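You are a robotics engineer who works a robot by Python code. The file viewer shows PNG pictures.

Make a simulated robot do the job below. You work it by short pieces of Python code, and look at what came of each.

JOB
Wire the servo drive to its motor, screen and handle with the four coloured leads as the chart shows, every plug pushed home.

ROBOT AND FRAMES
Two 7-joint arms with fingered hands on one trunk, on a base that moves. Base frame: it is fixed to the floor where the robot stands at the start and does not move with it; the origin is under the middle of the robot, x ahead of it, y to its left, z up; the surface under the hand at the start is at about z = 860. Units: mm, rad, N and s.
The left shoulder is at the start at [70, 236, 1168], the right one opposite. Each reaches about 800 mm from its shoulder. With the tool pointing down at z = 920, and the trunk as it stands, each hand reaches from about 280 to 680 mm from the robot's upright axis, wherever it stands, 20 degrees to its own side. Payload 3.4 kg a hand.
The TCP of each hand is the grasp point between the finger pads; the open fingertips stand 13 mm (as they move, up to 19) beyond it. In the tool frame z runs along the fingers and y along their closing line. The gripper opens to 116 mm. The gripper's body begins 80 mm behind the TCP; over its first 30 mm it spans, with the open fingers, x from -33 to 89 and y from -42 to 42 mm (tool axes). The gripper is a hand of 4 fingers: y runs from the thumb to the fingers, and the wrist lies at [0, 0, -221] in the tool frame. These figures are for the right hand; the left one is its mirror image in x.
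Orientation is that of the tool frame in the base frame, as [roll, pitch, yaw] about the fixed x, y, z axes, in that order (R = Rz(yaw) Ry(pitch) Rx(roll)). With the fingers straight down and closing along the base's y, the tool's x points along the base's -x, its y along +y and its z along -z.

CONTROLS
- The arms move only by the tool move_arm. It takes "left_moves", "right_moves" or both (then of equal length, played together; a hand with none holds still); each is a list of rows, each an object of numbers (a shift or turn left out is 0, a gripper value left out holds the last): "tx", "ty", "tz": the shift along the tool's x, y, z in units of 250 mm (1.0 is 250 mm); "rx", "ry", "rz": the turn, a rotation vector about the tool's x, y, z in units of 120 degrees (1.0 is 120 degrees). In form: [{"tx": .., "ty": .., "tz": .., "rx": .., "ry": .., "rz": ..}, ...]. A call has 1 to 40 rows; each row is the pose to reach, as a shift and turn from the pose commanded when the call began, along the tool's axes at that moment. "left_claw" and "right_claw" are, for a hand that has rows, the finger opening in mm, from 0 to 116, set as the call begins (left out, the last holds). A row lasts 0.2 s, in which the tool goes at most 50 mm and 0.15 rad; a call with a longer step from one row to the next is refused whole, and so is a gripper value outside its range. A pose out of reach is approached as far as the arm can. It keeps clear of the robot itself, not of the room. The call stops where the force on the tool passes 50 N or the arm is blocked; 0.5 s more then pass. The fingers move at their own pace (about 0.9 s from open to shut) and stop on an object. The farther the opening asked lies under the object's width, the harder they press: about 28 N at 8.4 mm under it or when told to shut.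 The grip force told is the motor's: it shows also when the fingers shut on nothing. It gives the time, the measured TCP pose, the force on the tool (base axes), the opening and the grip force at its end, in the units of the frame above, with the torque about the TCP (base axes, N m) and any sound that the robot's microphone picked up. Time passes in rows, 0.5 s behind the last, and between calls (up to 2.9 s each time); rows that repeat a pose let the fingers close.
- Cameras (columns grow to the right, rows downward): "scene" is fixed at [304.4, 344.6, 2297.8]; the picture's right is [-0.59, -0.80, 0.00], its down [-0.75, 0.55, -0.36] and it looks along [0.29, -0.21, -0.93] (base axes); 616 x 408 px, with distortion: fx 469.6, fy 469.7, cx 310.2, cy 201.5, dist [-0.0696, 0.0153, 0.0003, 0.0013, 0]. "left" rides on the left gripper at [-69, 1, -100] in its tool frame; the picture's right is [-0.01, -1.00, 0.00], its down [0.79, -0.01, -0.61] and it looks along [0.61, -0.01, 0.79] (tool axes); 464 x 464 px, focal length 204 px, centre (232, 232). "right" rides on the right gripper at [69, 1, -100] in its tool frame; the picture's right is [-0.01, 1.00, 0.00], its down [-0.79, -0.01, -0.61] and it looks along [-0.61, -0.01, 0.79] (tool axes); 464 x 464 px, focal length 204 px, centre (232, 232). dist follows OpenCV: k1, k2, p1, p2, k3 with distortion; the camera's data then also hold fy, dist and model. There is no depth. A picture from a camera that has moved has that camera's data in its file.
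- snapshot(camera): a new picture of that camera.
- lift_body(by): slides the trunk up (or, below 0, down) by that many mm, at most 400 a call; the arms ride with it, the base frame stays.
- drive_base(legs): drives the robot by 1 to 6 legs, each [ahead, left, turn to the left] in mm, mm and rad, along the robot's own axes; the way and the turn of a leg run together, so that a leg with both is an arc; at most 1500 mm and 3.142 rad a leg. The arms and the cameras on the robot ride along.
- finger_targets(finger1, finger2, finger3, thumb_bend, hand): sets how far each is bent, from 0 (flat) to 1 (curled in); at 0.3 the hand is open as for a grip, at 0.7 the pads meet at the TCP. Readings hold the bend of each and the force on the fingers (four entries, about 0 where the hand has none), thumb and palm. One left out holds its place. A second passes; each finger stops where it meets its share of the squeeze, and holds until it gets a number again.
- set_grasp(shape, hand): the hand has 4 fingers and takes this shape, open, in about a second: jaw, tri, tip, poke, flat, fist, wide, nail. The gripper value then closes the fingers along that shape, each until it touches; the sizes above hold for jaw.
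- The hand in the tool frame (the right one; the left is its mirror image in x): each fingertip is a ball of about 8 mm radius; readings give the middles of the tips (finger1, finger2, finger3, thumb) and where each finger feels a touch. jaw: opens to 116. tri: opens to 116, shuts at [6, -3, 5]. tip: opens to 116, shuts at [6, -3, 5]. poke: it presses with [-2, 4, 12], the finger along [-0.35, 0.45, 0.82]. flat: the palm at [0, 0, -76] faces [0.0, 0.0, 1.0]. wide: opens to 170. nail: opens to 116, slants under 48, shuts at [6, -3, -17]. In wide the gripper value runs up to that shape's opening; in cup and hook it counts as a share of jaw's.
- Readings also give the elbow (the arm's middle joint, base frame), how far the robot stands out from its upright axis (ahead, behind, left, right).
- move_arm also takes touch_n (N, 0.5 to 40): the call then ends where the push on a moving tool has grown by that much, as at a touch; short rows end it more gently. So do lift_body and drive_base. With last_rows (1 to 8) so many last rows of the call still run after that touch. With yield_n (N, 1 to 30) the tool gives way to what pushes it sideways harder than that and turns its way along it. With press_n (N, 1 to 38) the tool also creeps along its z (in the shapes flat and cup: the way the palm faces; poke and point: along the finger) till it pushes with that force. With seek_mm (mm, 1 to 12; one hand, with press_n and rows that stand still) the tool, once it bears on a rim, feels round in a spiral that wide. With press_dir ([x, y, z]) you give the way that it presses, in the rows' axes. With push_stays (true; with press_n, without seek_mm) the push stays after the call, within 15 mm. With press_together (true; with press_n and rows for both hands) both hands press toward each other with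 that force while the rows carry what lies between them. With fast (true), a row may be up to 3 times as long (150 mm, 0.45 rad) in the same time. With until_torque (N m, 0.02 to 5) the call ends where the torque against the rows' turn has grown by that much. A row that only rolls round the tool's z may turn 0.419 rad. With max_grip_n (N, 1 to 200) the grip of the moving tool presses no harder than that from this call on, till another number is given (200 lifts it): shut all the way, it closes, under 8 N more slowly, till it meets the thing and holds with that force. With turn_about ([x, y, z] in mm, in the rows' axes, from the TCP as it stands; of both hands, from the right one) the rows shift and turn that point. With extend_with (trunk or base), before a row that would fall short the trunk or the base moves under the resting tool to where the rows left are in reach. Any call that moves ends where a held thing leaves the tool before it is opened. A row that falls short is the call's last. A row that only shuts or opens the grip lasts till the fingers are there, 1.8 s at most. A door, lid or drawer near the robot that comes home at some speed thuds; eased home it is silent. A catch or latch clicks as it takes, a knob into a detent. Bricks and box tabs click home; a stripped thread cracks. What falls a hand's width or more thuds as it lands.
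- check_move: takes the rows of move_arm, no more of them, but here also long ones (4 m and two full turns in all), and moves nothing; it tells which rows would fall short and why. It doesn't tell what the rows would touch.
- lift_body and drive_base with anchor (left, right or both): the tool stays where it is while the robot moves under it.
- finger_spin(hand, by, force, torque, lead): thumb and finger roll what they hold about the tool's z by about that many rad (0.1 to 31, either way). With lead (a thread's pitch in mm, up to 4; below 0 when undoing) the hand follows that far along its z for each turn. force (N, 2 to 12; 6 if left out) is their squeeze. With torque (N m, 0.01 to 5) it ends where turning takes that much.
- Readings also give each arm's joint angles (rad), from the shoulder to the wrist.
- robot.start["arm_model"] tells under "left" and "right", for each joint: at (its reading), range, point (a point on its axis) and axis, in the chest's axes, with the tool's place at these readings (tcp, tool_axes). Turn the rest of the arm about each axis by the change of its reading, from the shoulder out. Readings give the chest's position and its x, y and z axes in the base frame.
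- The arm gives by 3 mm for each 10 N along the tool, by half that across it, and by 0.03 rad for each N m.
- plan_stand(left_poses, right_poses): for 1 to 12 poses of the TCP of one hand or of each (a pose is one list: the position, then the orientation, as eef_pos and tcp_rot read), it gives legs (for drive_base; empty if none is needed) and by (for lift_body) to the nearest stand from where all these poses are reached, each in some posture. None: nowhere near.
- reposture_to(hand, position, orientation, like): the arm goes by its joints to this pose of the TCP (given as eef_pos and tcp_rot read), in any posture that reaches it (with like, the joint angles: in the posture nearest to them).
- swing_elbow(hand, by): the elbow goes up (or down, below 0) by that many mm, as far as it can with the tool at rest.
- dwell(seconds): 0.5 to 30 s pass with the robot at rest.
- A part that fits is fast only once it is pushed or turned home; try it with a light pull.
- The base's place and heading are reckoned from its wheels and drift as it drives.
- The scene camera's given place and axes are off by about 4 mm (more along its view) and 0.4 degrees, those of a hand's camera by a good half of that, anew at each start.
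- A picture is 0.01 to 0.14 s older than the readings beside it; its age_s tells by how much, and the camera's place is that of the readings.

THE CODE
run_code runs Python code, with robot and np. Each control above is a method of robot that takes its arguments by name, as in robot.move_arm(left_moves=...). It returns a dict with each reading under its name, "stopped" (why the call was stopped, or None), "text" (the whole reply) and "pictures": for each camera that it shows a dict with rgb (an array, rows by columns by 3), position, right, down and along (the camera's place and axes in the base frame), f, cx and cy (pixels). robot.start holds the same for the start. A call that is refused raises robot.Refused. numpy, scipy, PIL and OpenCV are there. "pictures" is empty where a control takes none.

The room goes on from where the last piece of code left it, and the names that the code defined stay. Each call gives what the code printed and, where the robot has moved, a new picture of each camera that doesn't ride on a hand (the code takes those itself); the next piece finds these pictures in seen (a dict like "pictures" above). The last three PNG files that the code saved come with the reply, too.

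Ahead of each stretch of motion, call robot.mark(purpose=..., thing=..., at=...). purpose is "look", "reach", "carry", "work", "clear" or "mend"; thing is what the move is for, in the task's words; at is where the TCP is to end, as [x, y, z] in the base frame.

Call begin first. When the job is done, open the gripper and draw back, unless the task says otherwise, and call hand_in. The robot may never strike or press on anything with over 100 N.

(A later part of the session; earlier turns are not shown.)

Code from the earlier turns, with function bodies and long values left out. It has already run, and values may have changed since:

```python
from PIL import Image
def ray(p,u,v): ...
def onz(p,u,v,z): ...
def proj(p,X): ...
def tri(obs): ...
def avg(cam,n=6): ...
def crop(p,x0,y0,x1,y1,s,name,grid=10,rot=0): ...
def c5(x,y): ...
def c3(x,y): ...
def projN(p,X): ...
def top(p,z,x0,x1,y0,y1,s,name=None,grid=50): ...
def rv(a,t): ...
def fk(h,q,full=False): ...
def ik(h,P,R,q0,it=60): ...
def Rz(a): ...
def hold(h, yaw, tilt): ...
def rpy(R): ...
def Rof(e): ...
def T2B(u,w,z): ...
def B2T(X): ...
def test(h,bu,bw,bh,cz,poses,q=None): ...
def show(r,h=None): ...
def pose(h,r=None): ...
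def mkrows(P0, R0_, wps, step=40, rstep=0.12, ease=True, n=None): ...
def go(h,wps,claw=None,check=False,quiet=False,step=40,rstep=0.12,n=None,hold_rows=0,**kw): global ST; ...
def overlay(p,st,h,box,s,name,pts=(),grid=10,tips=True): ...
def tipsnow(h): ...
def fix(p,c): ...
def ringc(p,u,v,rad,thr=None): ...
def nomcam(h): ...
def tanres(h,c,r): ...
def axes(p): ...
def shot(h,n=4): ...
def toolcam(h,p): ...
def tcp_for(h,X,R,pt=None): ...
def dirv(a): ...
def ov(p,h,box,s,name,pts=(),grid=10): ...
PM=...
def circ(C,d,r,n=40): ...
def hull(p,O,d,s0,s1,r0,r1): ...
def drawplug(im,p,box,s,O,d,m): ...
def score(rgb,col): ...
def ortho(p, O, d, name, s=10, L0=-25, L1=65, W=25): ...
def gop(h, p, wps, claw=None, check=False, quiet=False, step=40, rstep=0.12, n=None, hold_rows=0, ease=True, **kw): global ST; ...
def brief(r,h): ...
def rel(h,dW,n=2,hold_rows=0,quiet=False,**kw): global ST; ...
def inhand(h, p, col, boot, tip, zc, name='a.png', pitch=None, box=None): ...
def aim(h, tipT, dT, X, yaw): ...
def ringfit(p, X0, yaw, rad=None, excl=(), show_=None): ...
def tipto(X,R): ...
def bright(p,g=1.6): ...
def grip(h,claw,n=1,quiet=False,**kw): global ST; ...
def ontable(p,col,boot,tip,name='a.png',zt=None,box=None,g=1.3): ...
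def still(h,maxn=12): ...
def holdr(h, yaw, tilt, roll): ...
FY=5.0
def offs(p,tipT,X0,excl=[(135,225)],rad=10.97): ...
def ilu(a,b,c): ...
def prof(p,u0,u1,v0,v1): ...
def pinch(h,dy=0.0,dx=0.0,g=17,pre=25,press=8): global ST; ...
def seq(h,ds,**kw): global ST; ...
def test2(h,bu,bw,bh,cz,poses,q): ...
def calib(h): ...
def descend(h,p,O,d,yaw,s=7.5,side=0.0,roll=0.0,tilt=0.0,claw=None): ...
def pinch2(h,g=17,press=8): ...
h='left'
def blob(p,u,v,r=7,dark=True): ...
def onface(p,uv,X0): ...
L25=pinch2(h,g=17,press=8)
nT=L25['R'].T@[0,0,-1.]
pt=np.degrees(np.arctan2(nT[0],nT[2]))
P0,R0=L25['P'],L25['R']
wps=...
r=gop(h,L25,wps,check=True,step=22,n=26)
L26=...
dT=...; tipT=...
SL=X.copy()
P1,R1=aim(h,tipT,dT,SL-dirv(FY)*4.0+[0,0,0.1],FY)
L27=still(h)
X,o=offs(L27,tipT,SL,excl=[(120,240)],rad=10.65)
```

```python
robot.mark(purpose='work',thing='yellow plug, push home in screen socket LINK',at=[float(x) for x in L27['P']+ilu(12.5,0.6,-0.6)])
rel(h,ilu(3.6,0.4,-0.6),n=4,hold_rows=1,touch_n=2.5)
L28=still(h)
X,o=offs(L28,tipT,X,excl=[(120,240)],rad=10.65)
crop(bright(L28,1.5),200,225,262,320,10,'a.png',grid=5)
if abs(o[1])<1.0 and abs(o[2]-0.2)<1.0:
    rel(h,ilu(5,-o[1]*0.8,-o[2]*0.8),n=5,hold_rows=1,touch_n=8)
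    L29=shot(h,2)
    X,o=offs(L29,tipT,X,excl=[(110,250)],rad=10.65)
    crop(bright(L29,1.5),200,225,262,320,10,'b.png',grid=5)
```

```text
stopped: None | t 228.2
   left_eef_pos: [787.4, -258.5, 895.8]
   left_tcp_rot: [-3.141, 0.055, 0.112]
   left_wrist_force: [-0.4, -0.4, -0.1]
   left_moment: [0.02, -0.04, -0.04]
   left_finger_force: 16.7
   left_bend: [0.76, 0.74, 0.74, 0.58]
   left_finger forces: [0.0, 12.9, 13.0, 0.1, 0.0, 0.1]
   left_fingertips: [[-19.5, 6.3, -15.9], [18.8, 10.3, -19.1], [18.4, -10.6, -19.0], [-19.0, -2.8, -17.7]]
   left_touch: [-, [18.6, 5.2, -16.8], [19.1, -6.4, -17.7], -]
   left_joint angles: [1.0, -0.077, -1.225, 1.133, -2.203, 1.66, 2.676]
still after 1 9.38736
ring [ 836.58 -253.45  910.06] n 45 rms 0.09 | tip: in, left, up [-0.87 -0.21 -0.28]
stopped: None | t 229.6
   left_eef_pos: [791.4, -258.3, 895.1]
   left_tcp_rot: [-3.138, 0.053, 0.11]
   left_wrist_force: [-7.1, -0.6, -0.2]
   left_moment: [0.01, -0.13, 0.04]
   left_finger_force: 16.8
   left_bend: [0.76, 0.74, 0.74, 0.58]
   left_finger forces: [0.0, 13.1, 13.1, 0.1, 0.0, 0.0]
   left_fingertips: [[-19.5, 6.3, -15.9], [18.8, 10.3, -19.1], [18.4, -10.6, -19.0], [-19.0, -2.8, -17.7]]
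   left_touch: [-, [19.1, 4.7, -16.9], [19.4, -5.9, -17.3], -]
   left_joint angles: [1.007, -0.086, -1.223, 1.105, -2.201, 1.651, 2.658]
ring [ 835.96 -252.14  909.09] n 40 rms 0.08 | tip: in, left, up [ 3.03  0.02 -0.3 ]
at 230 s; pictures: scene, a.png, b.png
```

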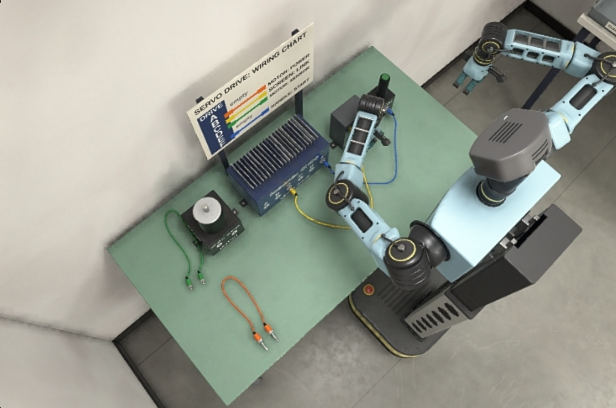

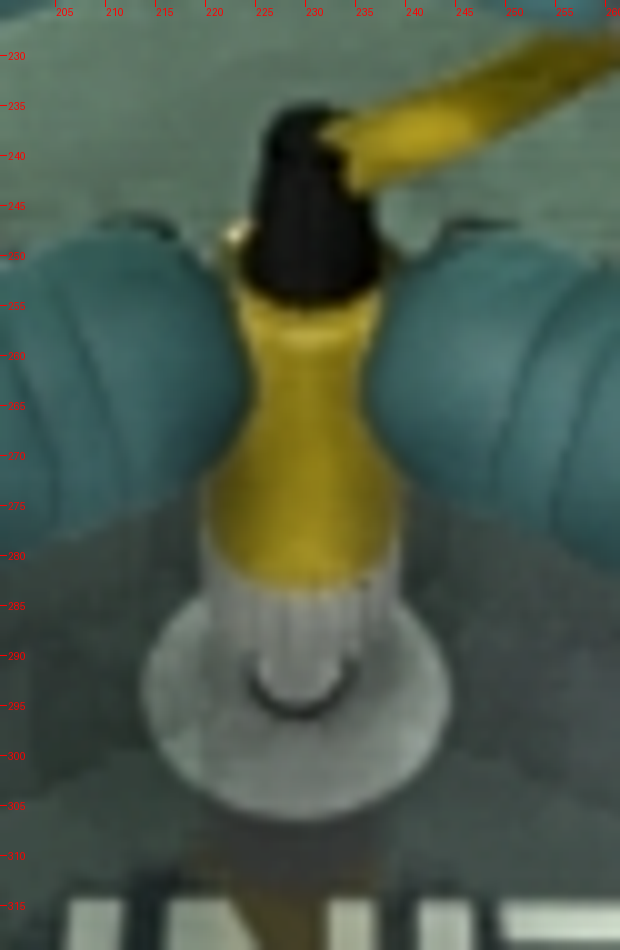

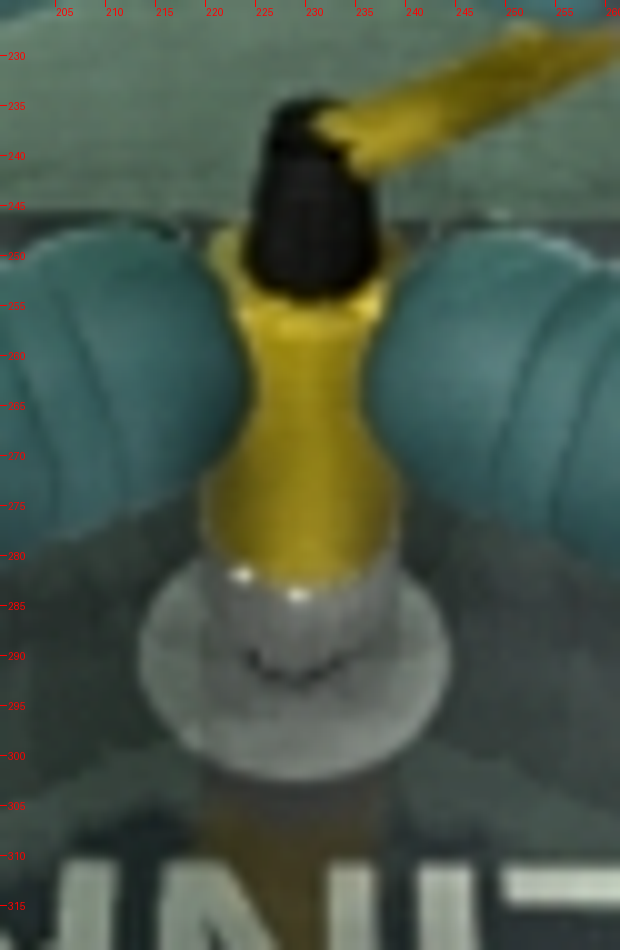

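```python
rel(h,ilu(9.3,0,-0.5),n=10,hold_rows=2,touch_n=9.5)
L30=shot(h,2)
X,o=offs(L30,tipT,X,excl=[(100,260)],rad=10.65)
crop(bright(L30,1.5),200,225,262,320,10,'a.png',grid=5)
```

```text
stopped: None | t 232.2
   left_eef_pos: [798.0, -257.2, 897.2]
   left_tcp_rot: [-3.14, 0.052, 0.106]
   left_wrist_force: [-11.4, -1.3, 1.8]
   left_mean force: [-10.42, -2.14, 2.07]
   left_moment: [0.02, -0.14, -0.05]
   left_finger_force: 16.9
   left_bend: [0.76, 0.75, 0.74, 0.58]
   left_finger forces: [0.0, 14.2, 12.3, 0.0, 0.0, 0.0]
   left_fingertips: [[-19.5, 6.3, -15.9], [19.5, 8.2, -19.1], [19.1, -9.5, -19.2], [-19.0, -2.8, -17.7]]
   left_touch: [-, [20.0, 5.7, -12.9], [17.8, -5.9, -11.9], -]
   left_joint angles: [1.025, -0.103, -1.22, 1.051, -2.196, 1.639, 2.627]
ring [ 835.72 -252.7   911.15] n 30 rms 0.09 | tip: in, left, up [12.67 -0.18 -0.5 ]
at 232 s; pictures: scene, a.png
```

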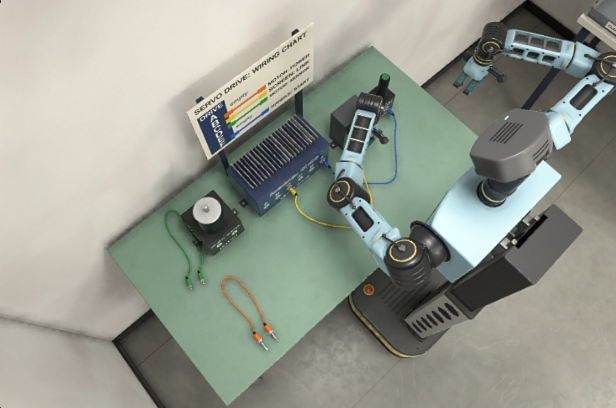

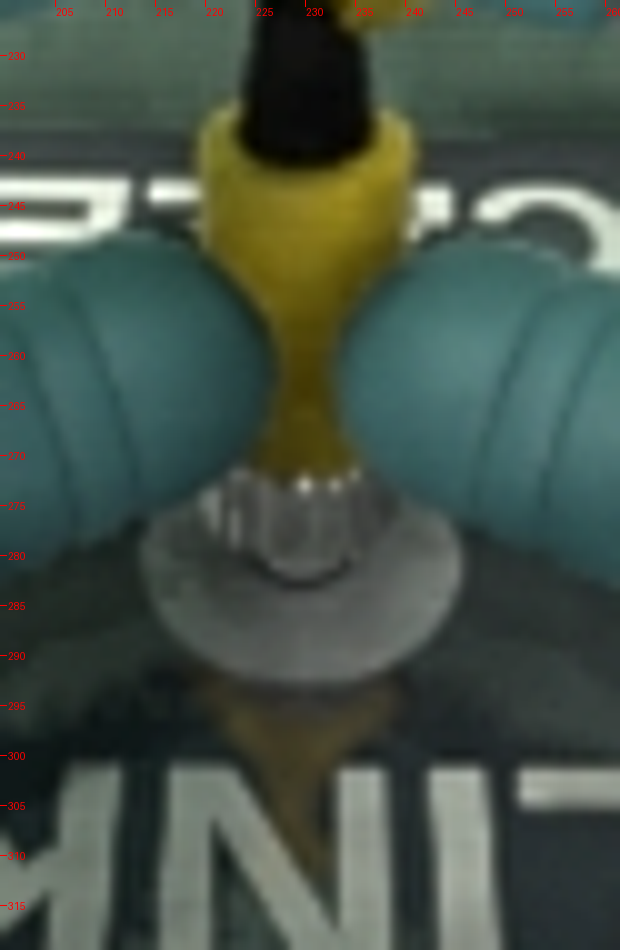

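```python
p=shot(h,6); L30=p
X,r_,n_,e_=ringfit(p,X,FY,rad=10.65,excl=[(100,260)]); print(X,p['P'],rpy(p['R']))
m=dict(PM['yellow']); m['Lp']=9.5
ims=[]
for dep,pit in ((3,0),(3,3),(3,6)):
    dd=dirv(FY)*np.cos(np.radians(pit))+np.array([0,0,np.sin(np.radians(pit))])
    Xc=X+dirv(FY)*1.0+[0,0,-0.7]
    O=Xc-dd*(m['L']+m['Lc']+m['Lp']-dep)
    box=(208,205,252,300); im=crop(bright(p,1.6),*box,10,'t.png',grid=5); drawplug(im,p,box,10,O,dd,m); ims.append(im)
    print(pit,'rear in tool',p['R'].T@(O-p['P']),'boot',p['R'].T@(O-dd*9.4-p['P']))
W=Image.new('RGB',(sum(i.width for i in ims),ims[0].height)); x=0
for i in ims: W.paste(i,(x,0)); x+=i.width
W.save('a.png')
crop(bright(p,1.3),0,0,464,464,2,'b.png',grid=20)
for k in (25,29,33,34,35,36,37,46,49,50): 
    st=globals()['R%d'%k]['st']; print(k,st['right_finger forces'],st['right_fingertips'][1:3],st['right_wrist_force'],st.get('right_touch'))
```

```text
[ 835.15 -252.8   911.61] [ 797.56 -256.89  897.35] [3.14 0.05 0.11]
0 rear in tool [  5.09  -0.66 -13.85] boot [ -4.3   -0.88 -13.35]
3 rear in tool [  5.22  -0.66 -12.13] boot [ -4.12  -0.88 -11.14]
6 rear in tool [  5.45  -0.65 -10.42] boot [-3.83 -0.88 -8.94]
25 [1.1, 2.0, 0.0, 0.0, 0.0, 0.0] [[-18.7, 24.5, -18.3], [-18.9, -24.3, -17.8]] [-0.3, -1.0, 2.8] [[19.5, 21.7, -8.5], [-17.9, 21.9, -9.2], None, None]
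29 [0.1, 11.9, 12.3, 0.0, 0.0, 0.0] [[-19.6, 11.2, -18.5], [-18.6, -11.1, -17.5]] [0.3, 0.0, -0.5] [None, [-19.5, 5.3, -16.8], [-17.7, -5.9, -17.8], None]
33 [0.0, 12.3, 13.4, 0.0, 0.0, 0.0] [[-19.6, 11.2, -18.5], [-18.6, -11.1, -17.5]] [-4.0, -0.3, 0.4] [None, [-18.6, 4.8, -16.5], [-17.7, -6.4, -16.8], None]
34 [0.0, 12.7, 13.8, 0.0, 0.0, 0.1] [[-19.6, 11.2, -18.5], [-18.6, -11.1, -17.5]] [-10.5, -1.3, 0.9] [None, [-18.6, 4.9, -16.9], [-18.3, -6.1, -16.7], None]
35 [0.0, 12.7, 14.6, 0.0, 0.0, 0.0] [[-19.6, 11.2, -18.5], [-18.6, -11.1, -17.5]] [-12.6, -1.2, 2.3] [None, [-19.2, 5.6, -16.5], [-18.4, -6.8, -17.5], None]
36 [0.0, 12.6, 14.5, 0.0, 0.0, 0.0] [[-19.6, 11.2, -18.5], [-18.6, -11.1, -17.5]] [-15.2, -2.1, 1.6] [None, [-18.6, 5.1, -17.2], [-18.4, -6.8, -17.2], None]
37 [0.0, 5.5, 8.7, 0.0, 0.1, 0.0] [[-19.0, 9.5, -18.8], [-19.5, -11.7, -18.1]] [-16.2, -1.1, 5.5] [None, [-19.3, 5.5, -16.2], [-17.6, -7.0, -15.6], None]
46 [0.0, 12.2, 13.0, 0.0, 0.0, 0.0] [[-19.0, 10.5, -19.1], [-18.9, -11.0, -18.5]] [-0.7, 0.1, -0.7] [None, [-18.6, 5.0, -16.5], [-17.2, -6.9, -16.8], None]
49 [0.0, 12.7, 13.6, 0.0, 0.0, 0.0] [[-19.0, 10.5, -19.1], [-18.9, -11.0, -18.5]] [-6.5, -0.4, 1.1] [None, [-19.7, 4.5, -16.5], [-17.6, -8.0, -16.9], None]
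50 [0.0, 13.5, 14.8, 0.1, 0.0, 0.0] [[-19.0, 10.5, -19.1], [-18.9, -11.0, -18.5]] [-14.5, -1.1, 2.3] [None, [-18.5, 5.3, -17.0], [-18.4, -6.4, -17.3], None]
at 232 s; pictures: t.png, a.png, b.png
```

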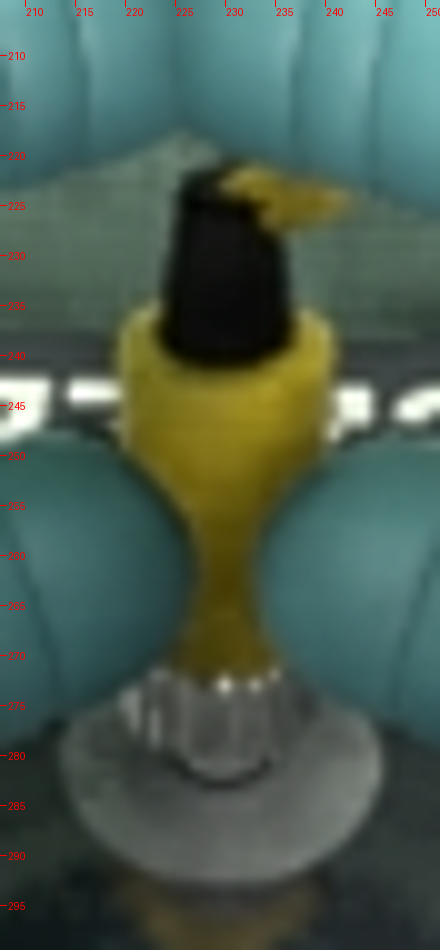

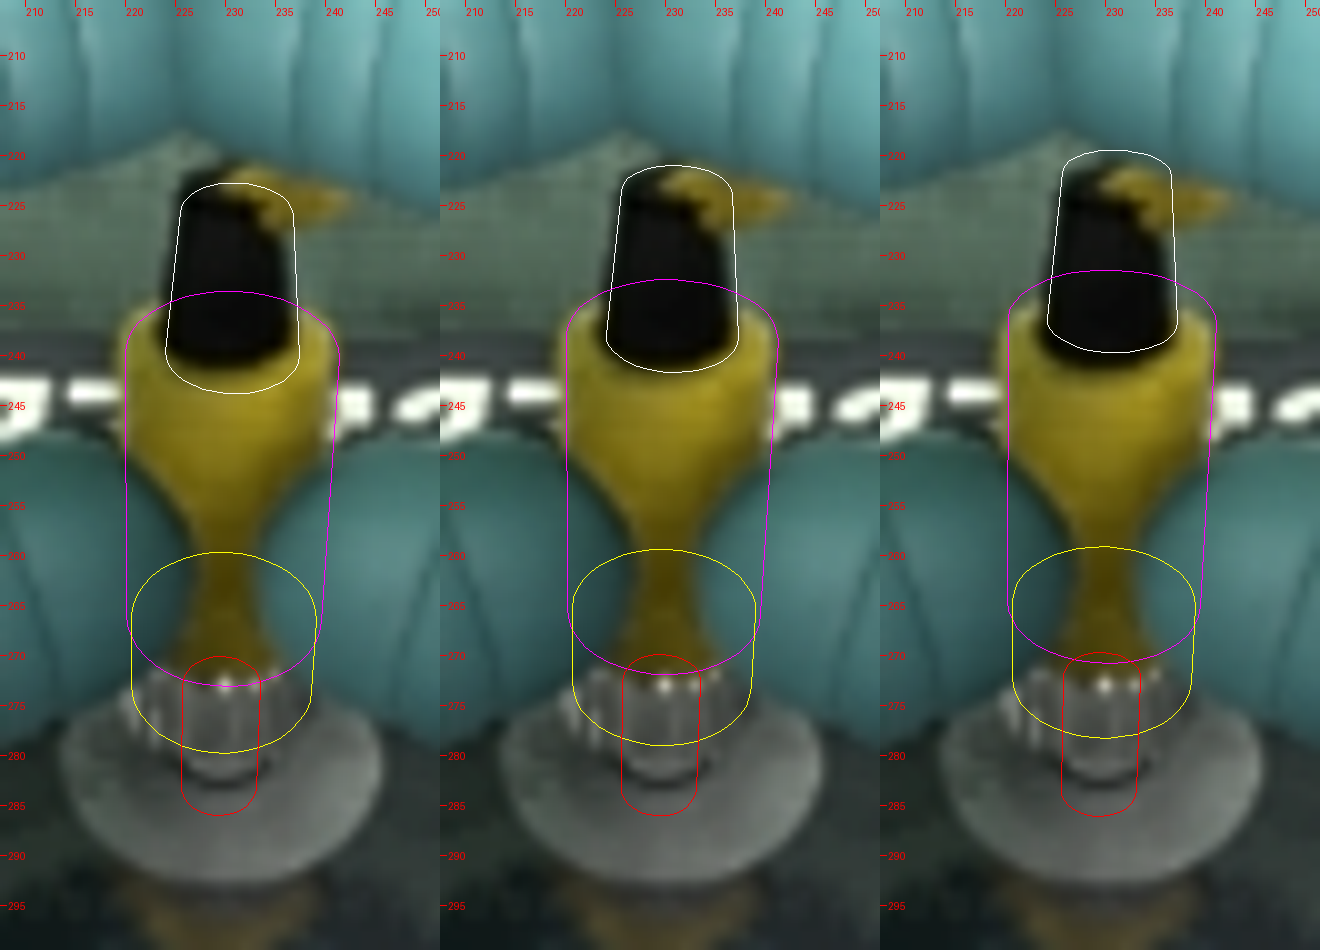

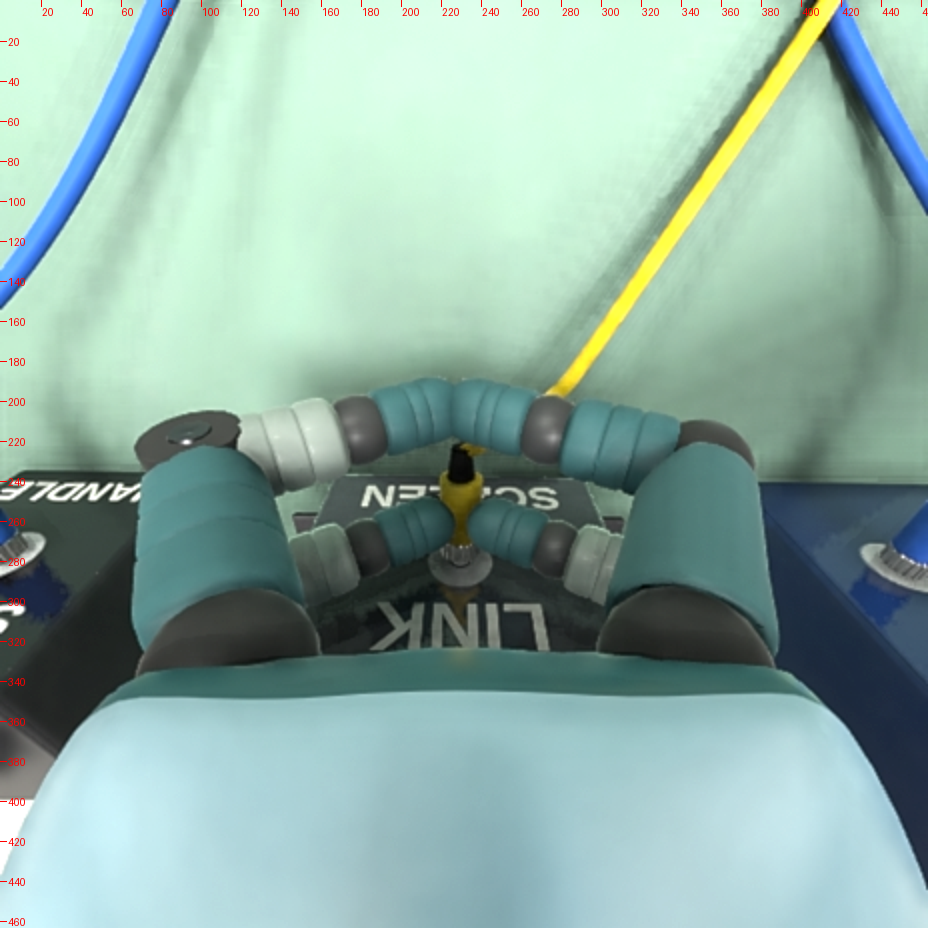

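```python
P0,R0=L30['P'],L30['R']; pv=np.array([19,0,-13.]); C0=P0+R0@pv
wps=[]
for k in (1,2,3,4):
    f=k/4; Rk=rv(dirv(FY+90),np.radians(-10.5*f))@R0; wps.append((C0+ilu(-2.2*min(1,2*f),0,-0.5*f)-Rk@pv,Rk))
print(rpy(wps[-1][1]),wps[-1][1][:,2])
r=gop(h,L30,wps,check=True,n=8)
if 'every row' in r['text']:
    robot.mark(purpose='mend',thing='yellow plug in screen socket LINK, fingers slid',at=[float(x) for x in wps[-1][0]])
    gop(h,L30,wps,n=8,hold_rows=1)
    L31=still(h)
    crop(bright(L31,1.5),195,195,265,305,9,'a.png',grid=5)
```

```text
[ 3.14 -0.13  0.11] [ 0.13  0.01 -0.99]
8 every row is in reach
stopped: None | t 234.4
   left_eef_pos: [801.4, -258.3, 893.7]
   left_tcp_rot: [3.137, -0.126, 0.109]
   left_wrist_force: [-3.4, -2.5, 3.9]
   left_moment: [0.04, -0.05, -0.07]
   left_finger_force: 17.6
   left_bend: [0.76, 0.74, 0.74, 0.58]
   left_finger forces: [0.0, 15.0, 12.4, 0.0, 0.1, 0.0]
   left_fingertips: [[-19.5, 6.3, -15.9], [18.7, 10.5, -18.3], [19.1, -9.5, -19.2], [-19.0, -2.8, -17.7]]
   left_touch: [-, [20.7, 5.8, -11.9], [17.3, -5.5, -11.7], -]
   left_joint angles: [0.99, -0.021, -1.292, 1.262, -2.328, 1.583, 2.759]
still after 2 9.056549
at 234 s; pictures: scene, a.png
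```

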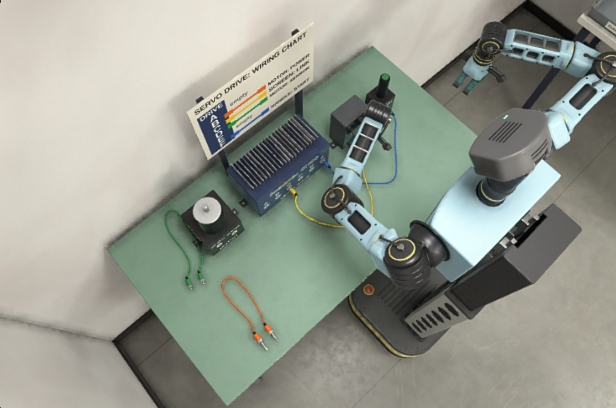

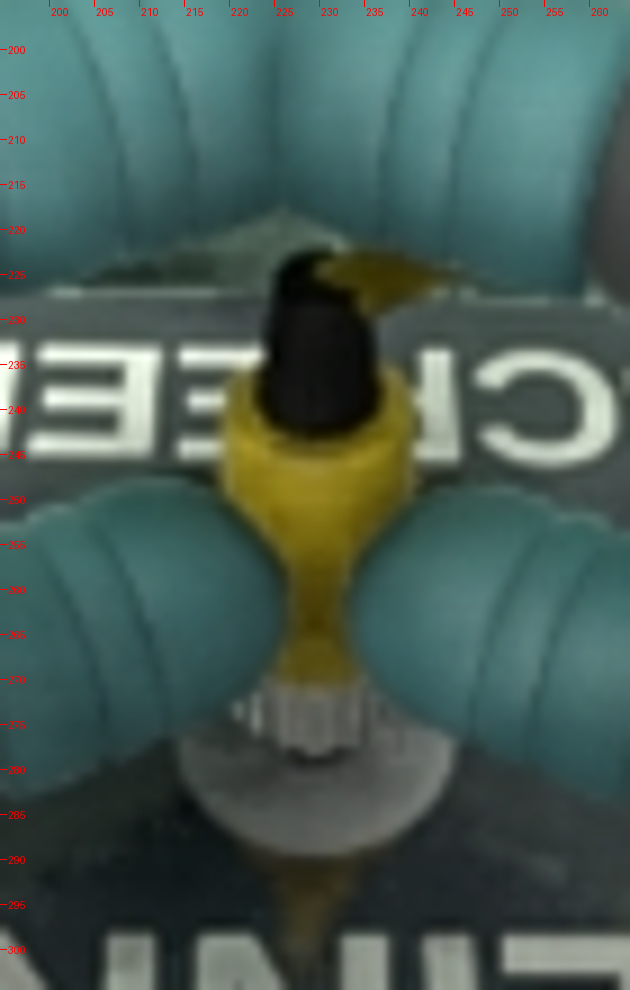

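```python
p=shot(h,6); L31=p
X,r_,n_,e_=ringfit(p,SL,FY,rad=10.65,excl=[(95,265)]); print(X,n_,e_,p['P'],rpy(p['R']))
X2,r2,n_,e_=ringfit(p,SL+ilu(-0.5,0,0),FY,excl=[(95,265)]); print(X2,r2)
ims=[]
for dep,pit in ((3.3,0),(3.3,3),(3.3,6)):
    dd=dirv(FY)*np.cos(np.radians(pit))+np.array([0,0,np.sin(np.radians(pit))])
    O=X2-dd*(m['L']+m['Lc']+m['Lp']-dep)
    box=(208,205,252,300); im=crop(bright(p,1.6),*box,10,'t.png',grid=5); drawplug(im,p,box,10,O,dd,m); ims.append(im)
    print(pit,'rear in tool',p['R'].T@(O-p['P']),'boot',p['R'].T@(O-dd*9.4-p['P']))
W=Image.new('RGB',(sum(i.width for i in ims),ims[0].height)); x=0
for i in ims: W.paste(i,(x,0)); x+=i.width
W.save('a.png')
```

```text
[ 837.09 -252.44  907.5 ] 28 0.18 [ 799.94 -256.55  891.73] [ 3.13 -0.13  0.11]
[ 836.67 -252.48  907.8 ] 10.596499272657972
0 rear in tool [  6.25  -0.66 -15.41] boot [ -3.07  -0.87 -16.59]
3 rear in tool [  6.08  -0.67 -13.7 ] boot [ -3.29  -0.89 -14.4 ]
6 rear in tool [  6.    -0.68 -11.99] boot [ -3.4  -0.9 -12.2]
at 234 s; pictures: t.png, a.png
```

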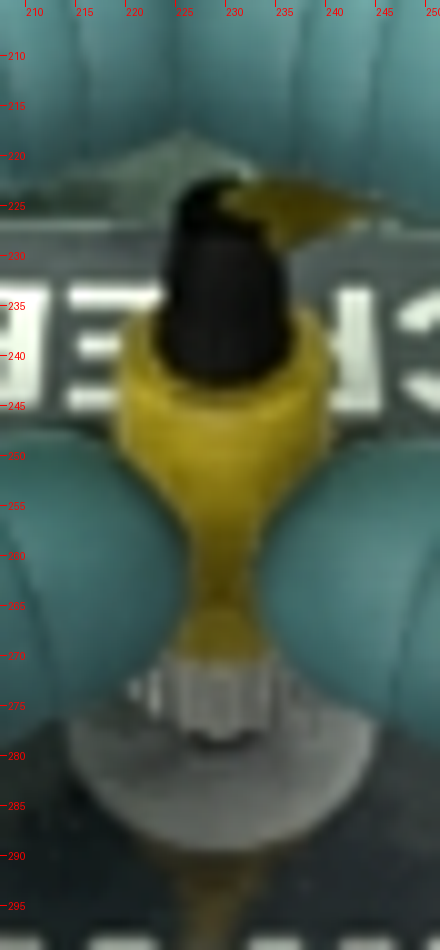

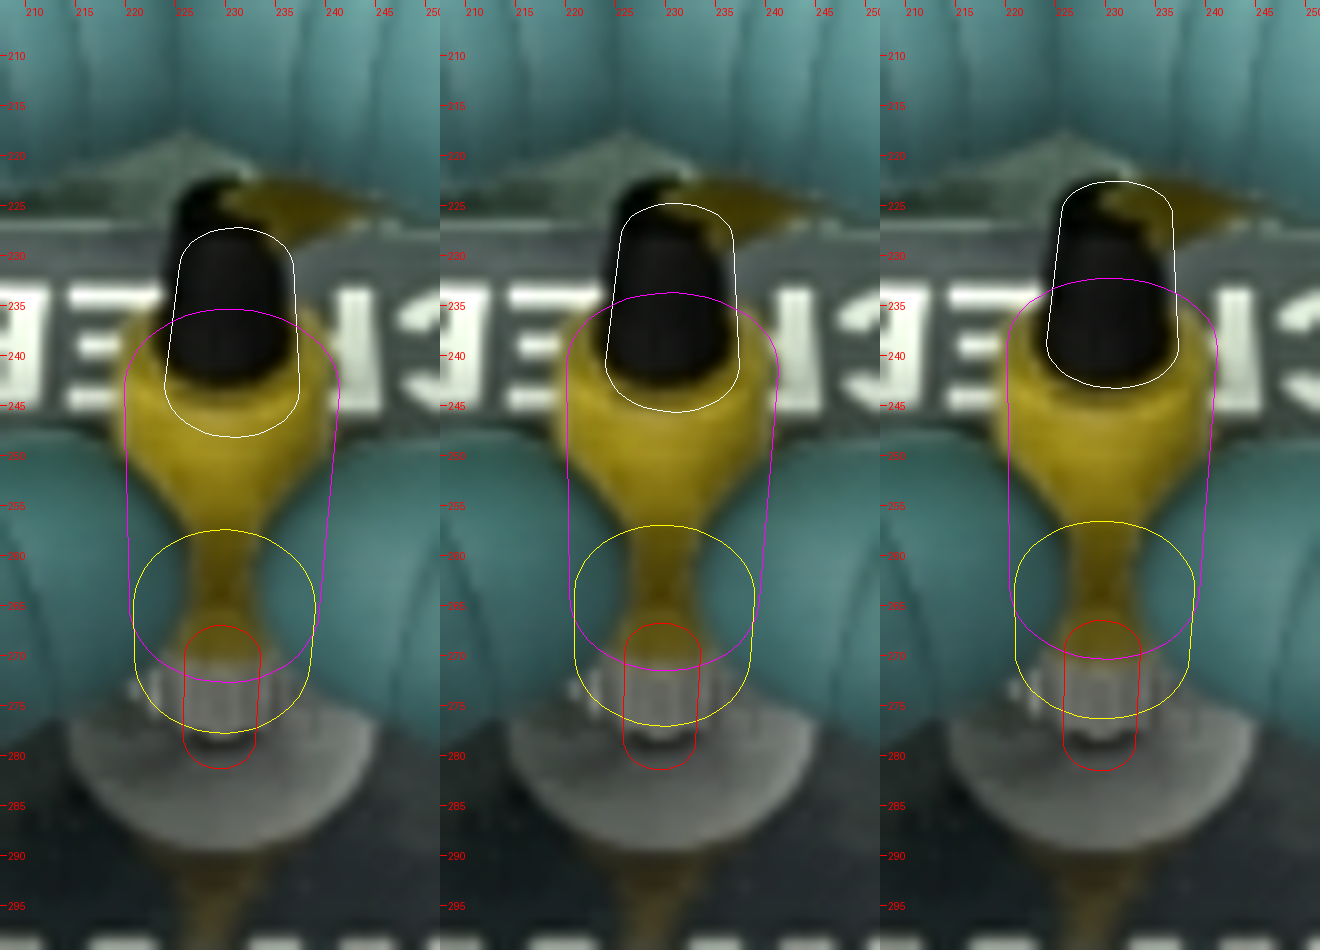

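```python
P0,R0=L31['P'],L31['R']; pv=np.array([19,0,-12.]); C0=P0+R0@pv
Rk=Rz(np.radians(-1.5))@R0
gop(h,L31,[(C0+ilu(0.8,-0.2,1.9)-Rk@pv,Rk)],n=3,hold_rows=1)
grip(h,0,n=3,max_grip_n=25)
L32=still(h)
crop(bright(L32,1.5),195,195,265,305,9,'a.png',grid=5)
```

```text
stopped: None | t 235.3
   left_eef_pos: [800.3, -256.3, 894.7]
   left_tcp_rot: [3.139, -0.123, 0.086]
   left_wrist_force: [-3.0, -1.0, -0.1]
   left_moment: [-0.02, -0.03, -0.02]
   left_finger_force: 16.6
   left_bend: [0.76, 0.75, 0.74, 0.58]
   left_finger forces: [0.0, 11.9, 11.0, 0.0, 0.0, 0.0]
   left_fingertips: [[-19.5, 6.3, -15.9], [18.7, 10.5, -18.3], [19.1, -9.5, -19.2], [-19.0, -2.8, -17.7]]
   left_touch: [-, [18.8, 5.8, -11.8], [19.2, -5.5, -11.9], -]
   left_joint angles: [0.993, -0.016, -1.292, 1.267, -2.321, 1.583, 2.737]
stopped: None | t 236.0
   left_eef_pos: [800.3, -256.2, 894.8]
   left_tcp_rot: [3.138, -0.123, 0.088]
   left_wrist_force: [-4.5, -1.3, 0.9]
   left_mean force: [-3.99, -0.65, 0.61]
   left_moment: [0.01, -0.04, 0.01]
   left_finger_force: 24.7
   left_bend: [0.76, 0.74, 0.74, 0.58]
   left_finger forces: [0.0, 18.6, 18.0, 0.0, 0.0, 0.0]
   left_fingertips: [[-18.7, 5.7, -16.8], [18.7, 10.5, -18.3], [19.1, -9.5, -19.2], [-19.0, -2.8, -17.7]]
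   left_touch: [-, [19.1, 6.1, -12.5], [18.9, -6.4, -12.9], -]
   left_joint angles: [0.993, -0.016, -1.29, 1.267, -2.321, 1.581, 2.737]
   opening 0.0
still after 1 4.731781
at 236 s; pictures: scene, a.png
```

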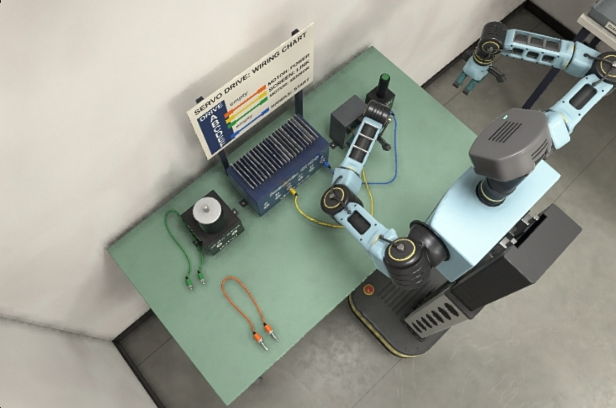

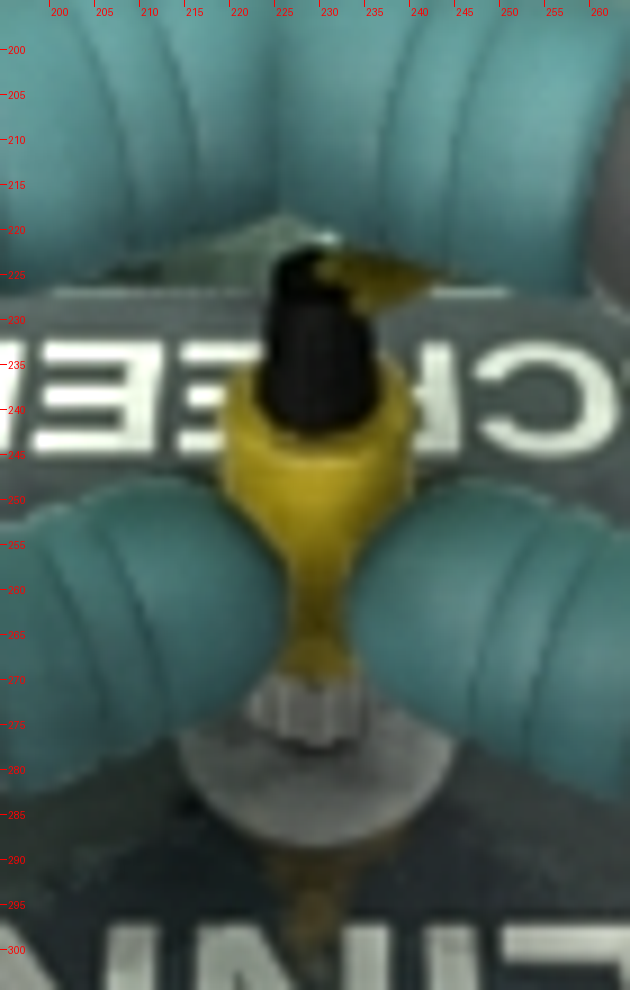

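```python
robot.mark(purpose='work',thing='yellow plug, push home in screen socket LINK',at=[float(x) for x in L32['P']+ilu(6,0,0.8)])
rel(h,ilu(9.5,-0.3,0.6),n=10,hold_rows=1,touch_n=17,max_grip_n=30)
L33=shot(h,3)
crop(bright(L33,1.5),195,195,265,305,9,'a.png',grid=5)
```

```text
stopped: None | t 238.7
   left_eef_pos: [809.9, -256.1, 894.9]
   left_tcp_rot: [3.136, -0.132, 0.087]
   left_wrist_force: [-7.7, 0.4, 2.8]
   left_moment: [-0.04, -0.16, 0.0]
   left_finger_force: 28.3
   left_bend: [0.76, 0.75, 0.74, 0.59]
   left_finger forces: [0.0, 20.9, 21.6, 0.0, 0.0, 0.0]
   left_fingertips: [[-18.7, 5.7, -16.8], [19.4, 9.4, -18.6], [19.1, -9.5, -19.2], [-19.0, -2.8, -17.7]]
   left_touch: [-, [16.8, 6.1, -12.3], [18.4, -6.3, -11.4], -]
   left_joint angles: [1.007, -0.031, -1.286, 1.222, -2.318, 1.567, 2.712]
at 239 s; pictures: scene, a.png
```

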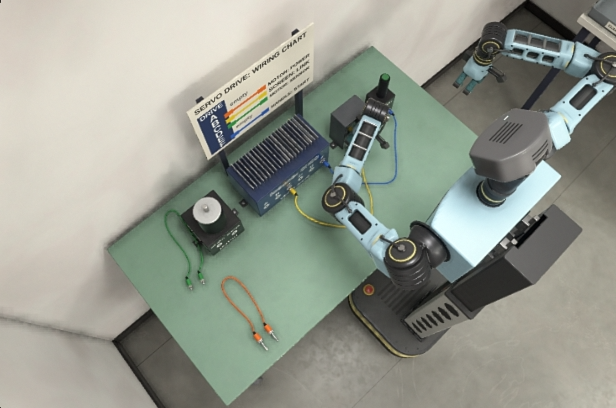

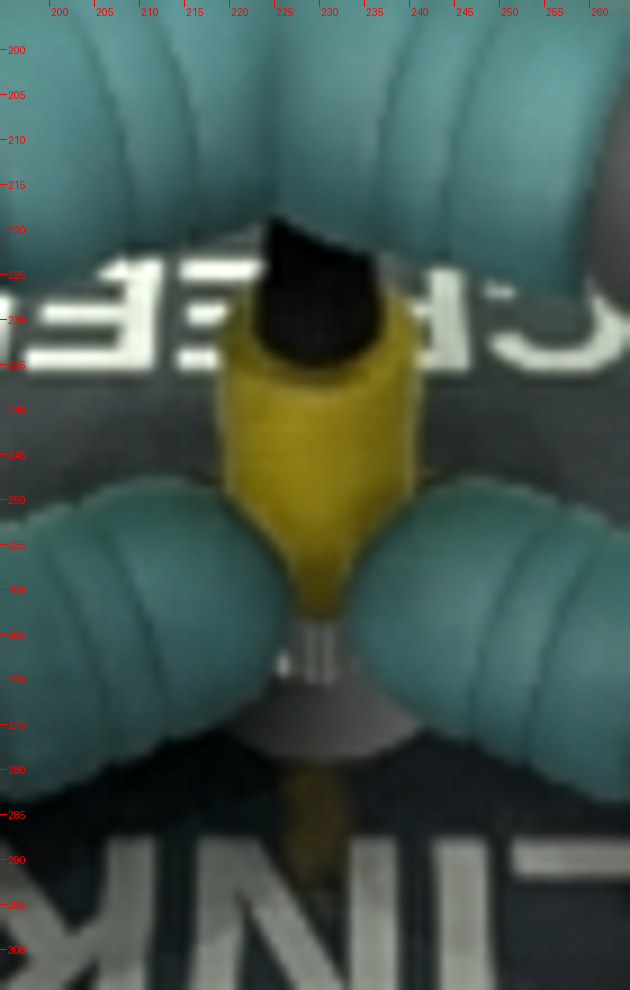

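```python
robot.mark(purpose='mend',thing='yellow plug in screen socket LINK, grip anew',at=[float(x) for x in L33['P']+ilu(-14,0,-6)])
rel(h,ilu(-3.2,0,0.3),n=2,hold_rows=0)
grip(h,24,max_grip_n=200)
L34=still(h)
p=L34
X2,r2,n_,e_=ringfit(p,SL+ilu(-0.5,0,0),FY,excl=[(105,255)]); print(X2,r2,n_,e_,p['P'])
ims=[]
for dep,pit in ((5,2),(6,2),(7,2)):
    dd=dirv(FY)*np.cos(np.radians(pit))+np.array([0,0,np.sin(np.radians(pit))])
    O=X2-dd*(m['L']+m['Lc']+m['Lp']-dep)
    box=(208,200,252,295); im=crop(bright(p,1.6),*box,10,'t.png',grid=5); drawplug(im,p,box,10,O,dd,m); ims.append(im)
    print(pit,'rear in tool',p['R'].T@(O-p['P']),'boot',p['R'].T@(O-dd*9.4-p['P']))
W=Image.new('RGB',(sum(i.width for i in ims),ims[0].height)); x=0
for i in ims: W.paste(i,(x,0)); x+=i.width
W.save('a.png')
```

```text
stopped: None | t 239.5
   left_eef_pos: [809.9, -256.0, 894.9]
   left_tcp_rot: [3.136, -0.132, 0.087]
   left_wrist_force: [-0.5, -0.8, 3.0]
   left_moment: [0.01, -0.1, -0.01]
   left_finger_force: 27.9
   left_bend: [0.76, 0.75, 0.74, 0.59]
   left_finger forces: [0.0, 20.7, 20.2, 0.0, 0.0, 0.0]
   left_fingertips: [[-18.7, 5.7, -16.8], [19.4, 9.4, -18.6], [19.1, -9.5, -19.2], [-19.0, -2.8, -17.7]]
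   left_touch: [-, [17.8, 6.7, -10.7], [18.6, -5.7, -12.0], -]
   left_joint angles: [1.005, -0.026, -1.286, 1.236, -2.32, 1.571, 2.717]
stopped: None | t 240.6
   left_eef_pos: [807.6, -256.4, 894.5]
   left_tcp_rot: [3.138, -0.126, 0.085]
   left_wrist_force: [0.2, -0.8, 0.4]
   left_mean force: [0.63, -0.05, 1.15]
   left_moment: [0.04, 0.02, 0.0]
   left_finger_force: 0.0
   left_bend: [0.67, 0.66, 0.66, 0.48]
   left_finger forces: [0.0, 0.1, 0.0, 0.1, 0.1, 0.1]
   left_fingertips: [[-19.1, 19.3, -17.3], [19.1, 19.7, -17.3], [18.9, -20.2, -16.8], [-19.4, -20.6, -18.1]]
   left_joint angles: [1.002, -0.028, -1.286, 1.236, -2.318, 1.573, 2.719]
   opening 25.3
still after 1 12.360748
[ 836.77 -253.65  910.38] 10.539774820486608 40 0.07 [ 807.86 -257.02  894.68]
2 rear in tool [ -0.08  -0.73 -14.74] boot [ -9.44  -0.73 -15.57]
2 rear in tool [  0.92  -0.73 -14.65] boot [ -8.44  -0.73 -15.48]
2 rear in tool [  1.92  -0.73 -14.57] boot [ -7.45  -0.73 -15.4 ]
at 241 s; pictures: scene, t.png, a.png
```

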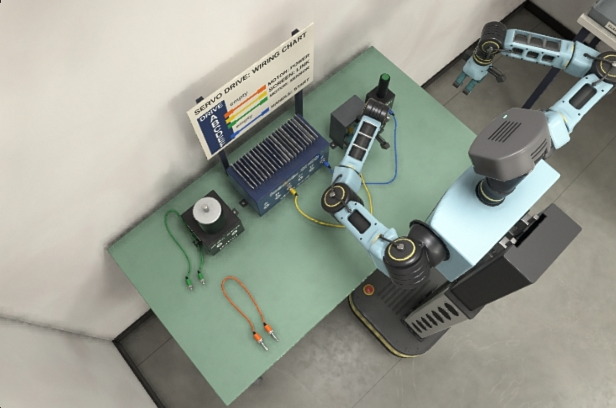

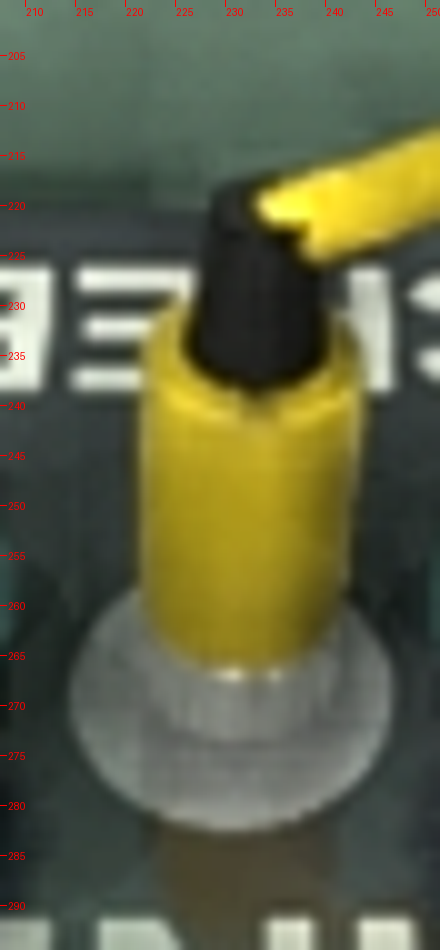

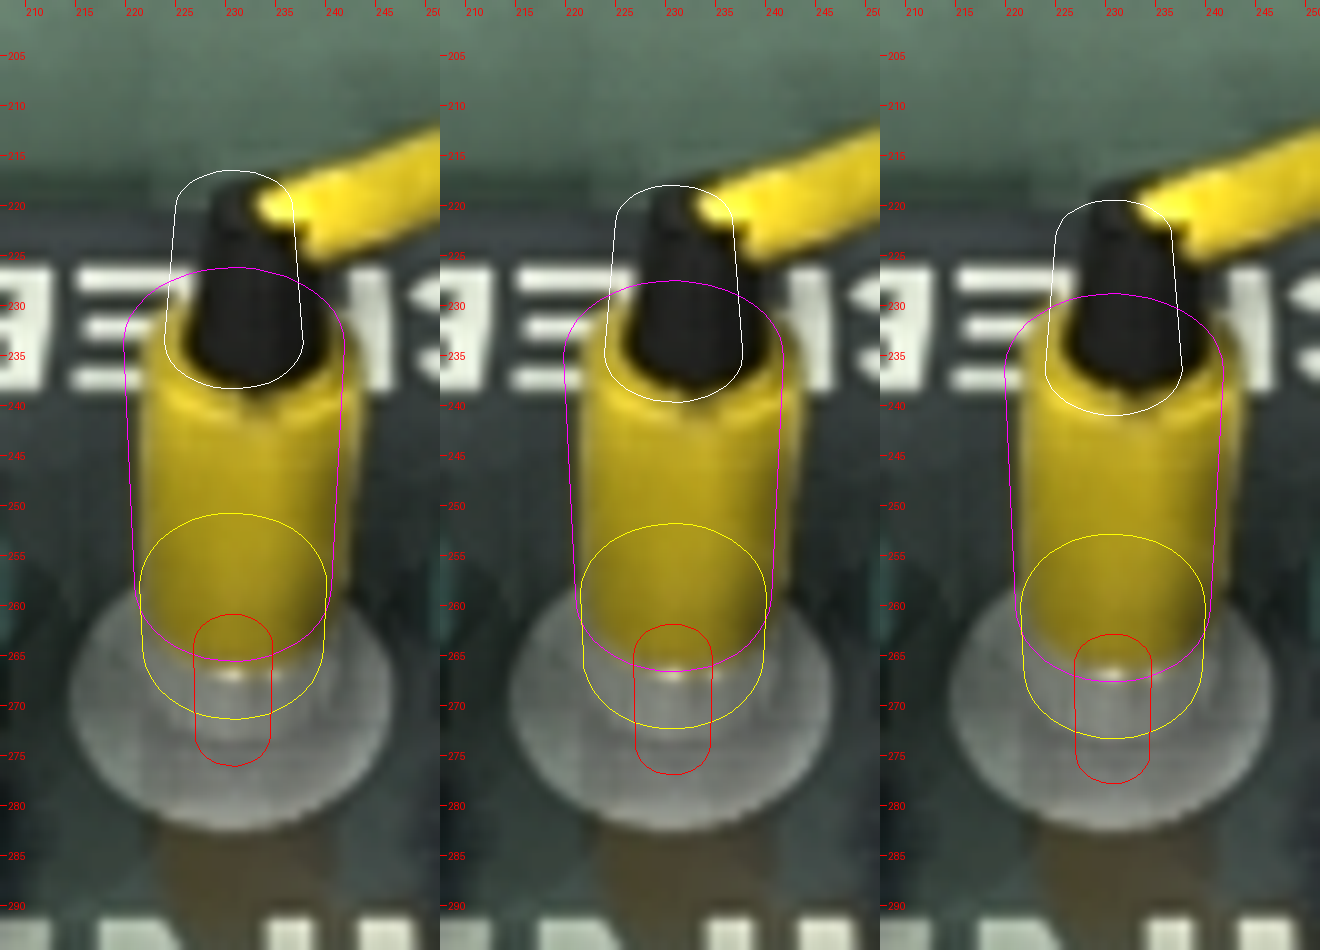

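```python
dW=L34['R']@np.array([-11.6,-1.5,4.6])
rel(h,dW,n=3,hold_rows=1)
grip(h,0,n=5,max_grip_n=22)
L35=still(h)
crop(bright(L35,1.5),195,215,265,325,9,'a.png',grid=5)
```

```text
stopped: None | t 241.6
   left_eef_pos: [797.1, -255.5, 888.7]
   left_tcp_rot: [3.138, -0.128, 0.085]
   left_wrist_force: [-1.0, 0.4, -0.3]
   left_moment: [-0.04, 0.02, 0.03]
   left_finger_force: 0.0
   left_bend: [0.66, 0.66, 0.66, 0.48]
   left_finger forces: [0.0, 0.1, 0.1, 0.0, 0.0, 0.0]
   left_fingertips: [[-19.1, 19.3, -17.3], [19.1, 19.7, -17.3], [18.9, -20.2, -16.8], [-18.9, -19.5, -16.7]]
   left_joint angles: [0.983, -0.005, -1.299, 1.285, -2.328, 1.576, 2.745]
stopped: None | t 243.5
   left_eef_pos: [796.7, -255.4, 888.0]
   left_tcp_rot: [3.137, -0.124, 0.085]
   left_wrist_force: [0.4, -0.2, -0.5]
   left_mean force: [0.27, -0.2, 0.25]
   left_moment: [0.03, 0.09, -0.01]
   left_finger_force: 22.3
   left_bend: [0.78, 0.73, 0.74, 0.54]
   left_finger forces: [0.1, 19.5, 19.4, 0.0, 0.0, 0.0]
   left_fingertips: [[-18.5, 4.2, -20.5], [19.4, 12.1, -17.7], [19.5, -10.7, -18.6], [-18.5, -4.6, -19.9]]
   left_touch: [-, [19.3, 7.5, -17.3], [17.5, -6.1, -18.3], -]
   left_joint angles: [0.981, -0.005, -1.299, 1.285, -2.328, 1.576, 2.745]
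   opening 2.2
still after 1 2.465088
at 244 s; pictures: scene, a.png
```

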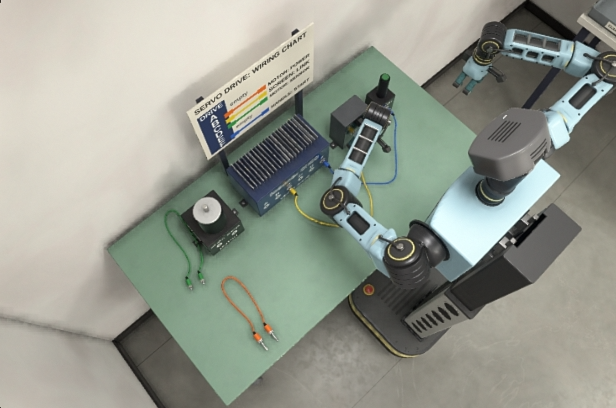

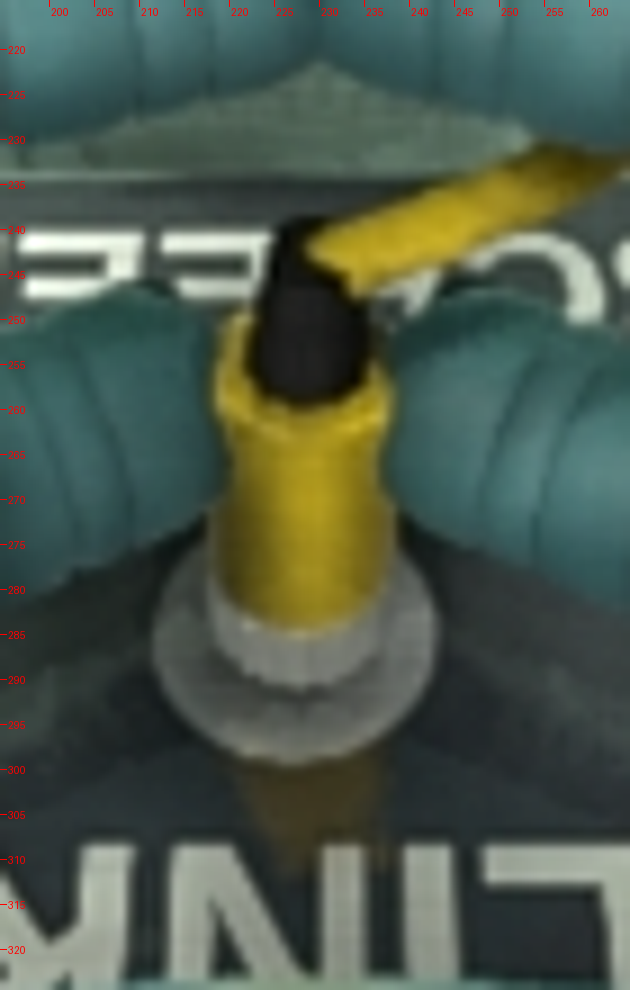

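```python
robot.mark(purpose='work',thing='yellow plug, push home in screen socket LINK',at=[float(x) for x in L35['P']+ilu(3,0,0)])
rel(h,ilu(10.5,0,0),n=10,hold_rows=1,touch_n=18)
L36=shot(h,3)
crop(bright(L36,1.5),195,215,265,325,9,'a.png',grid=5)
```

```text
stopped: None | t 245.9
   left_eef_pos: [800.2, -256.0, 889.6]
   left_tcp_rot: [3.137, -0.133, 0.083]
   left_wrist_force: [-17.2, 0.4, 0.3]
   left_moment: [0.03, -0.32, 0.02]
   left_finger_force: 21.8
   left_bend: [0.78, 0.73, 0.74, 0.54]
   left_finger forces: [0.1, 19.9, 21.4, 0.0, 0.0, 0.0]
   left_fingertips: [[-18.5, 4.2, -20.5], [19.4, 12.1, -17.7], [19.5, -10.7, -18.6], [-18.5, -4.6, -19.9]]
   left_touch: [-, [18.4, 6.8, -17.8], [18.9, -4.9, -18.1], -]
   left_joint angles: [0.988, -0.017, -1.299, 1.25, -2.327, 1.56, 2.728]
at 246 s; pictures: scene, a.png
```

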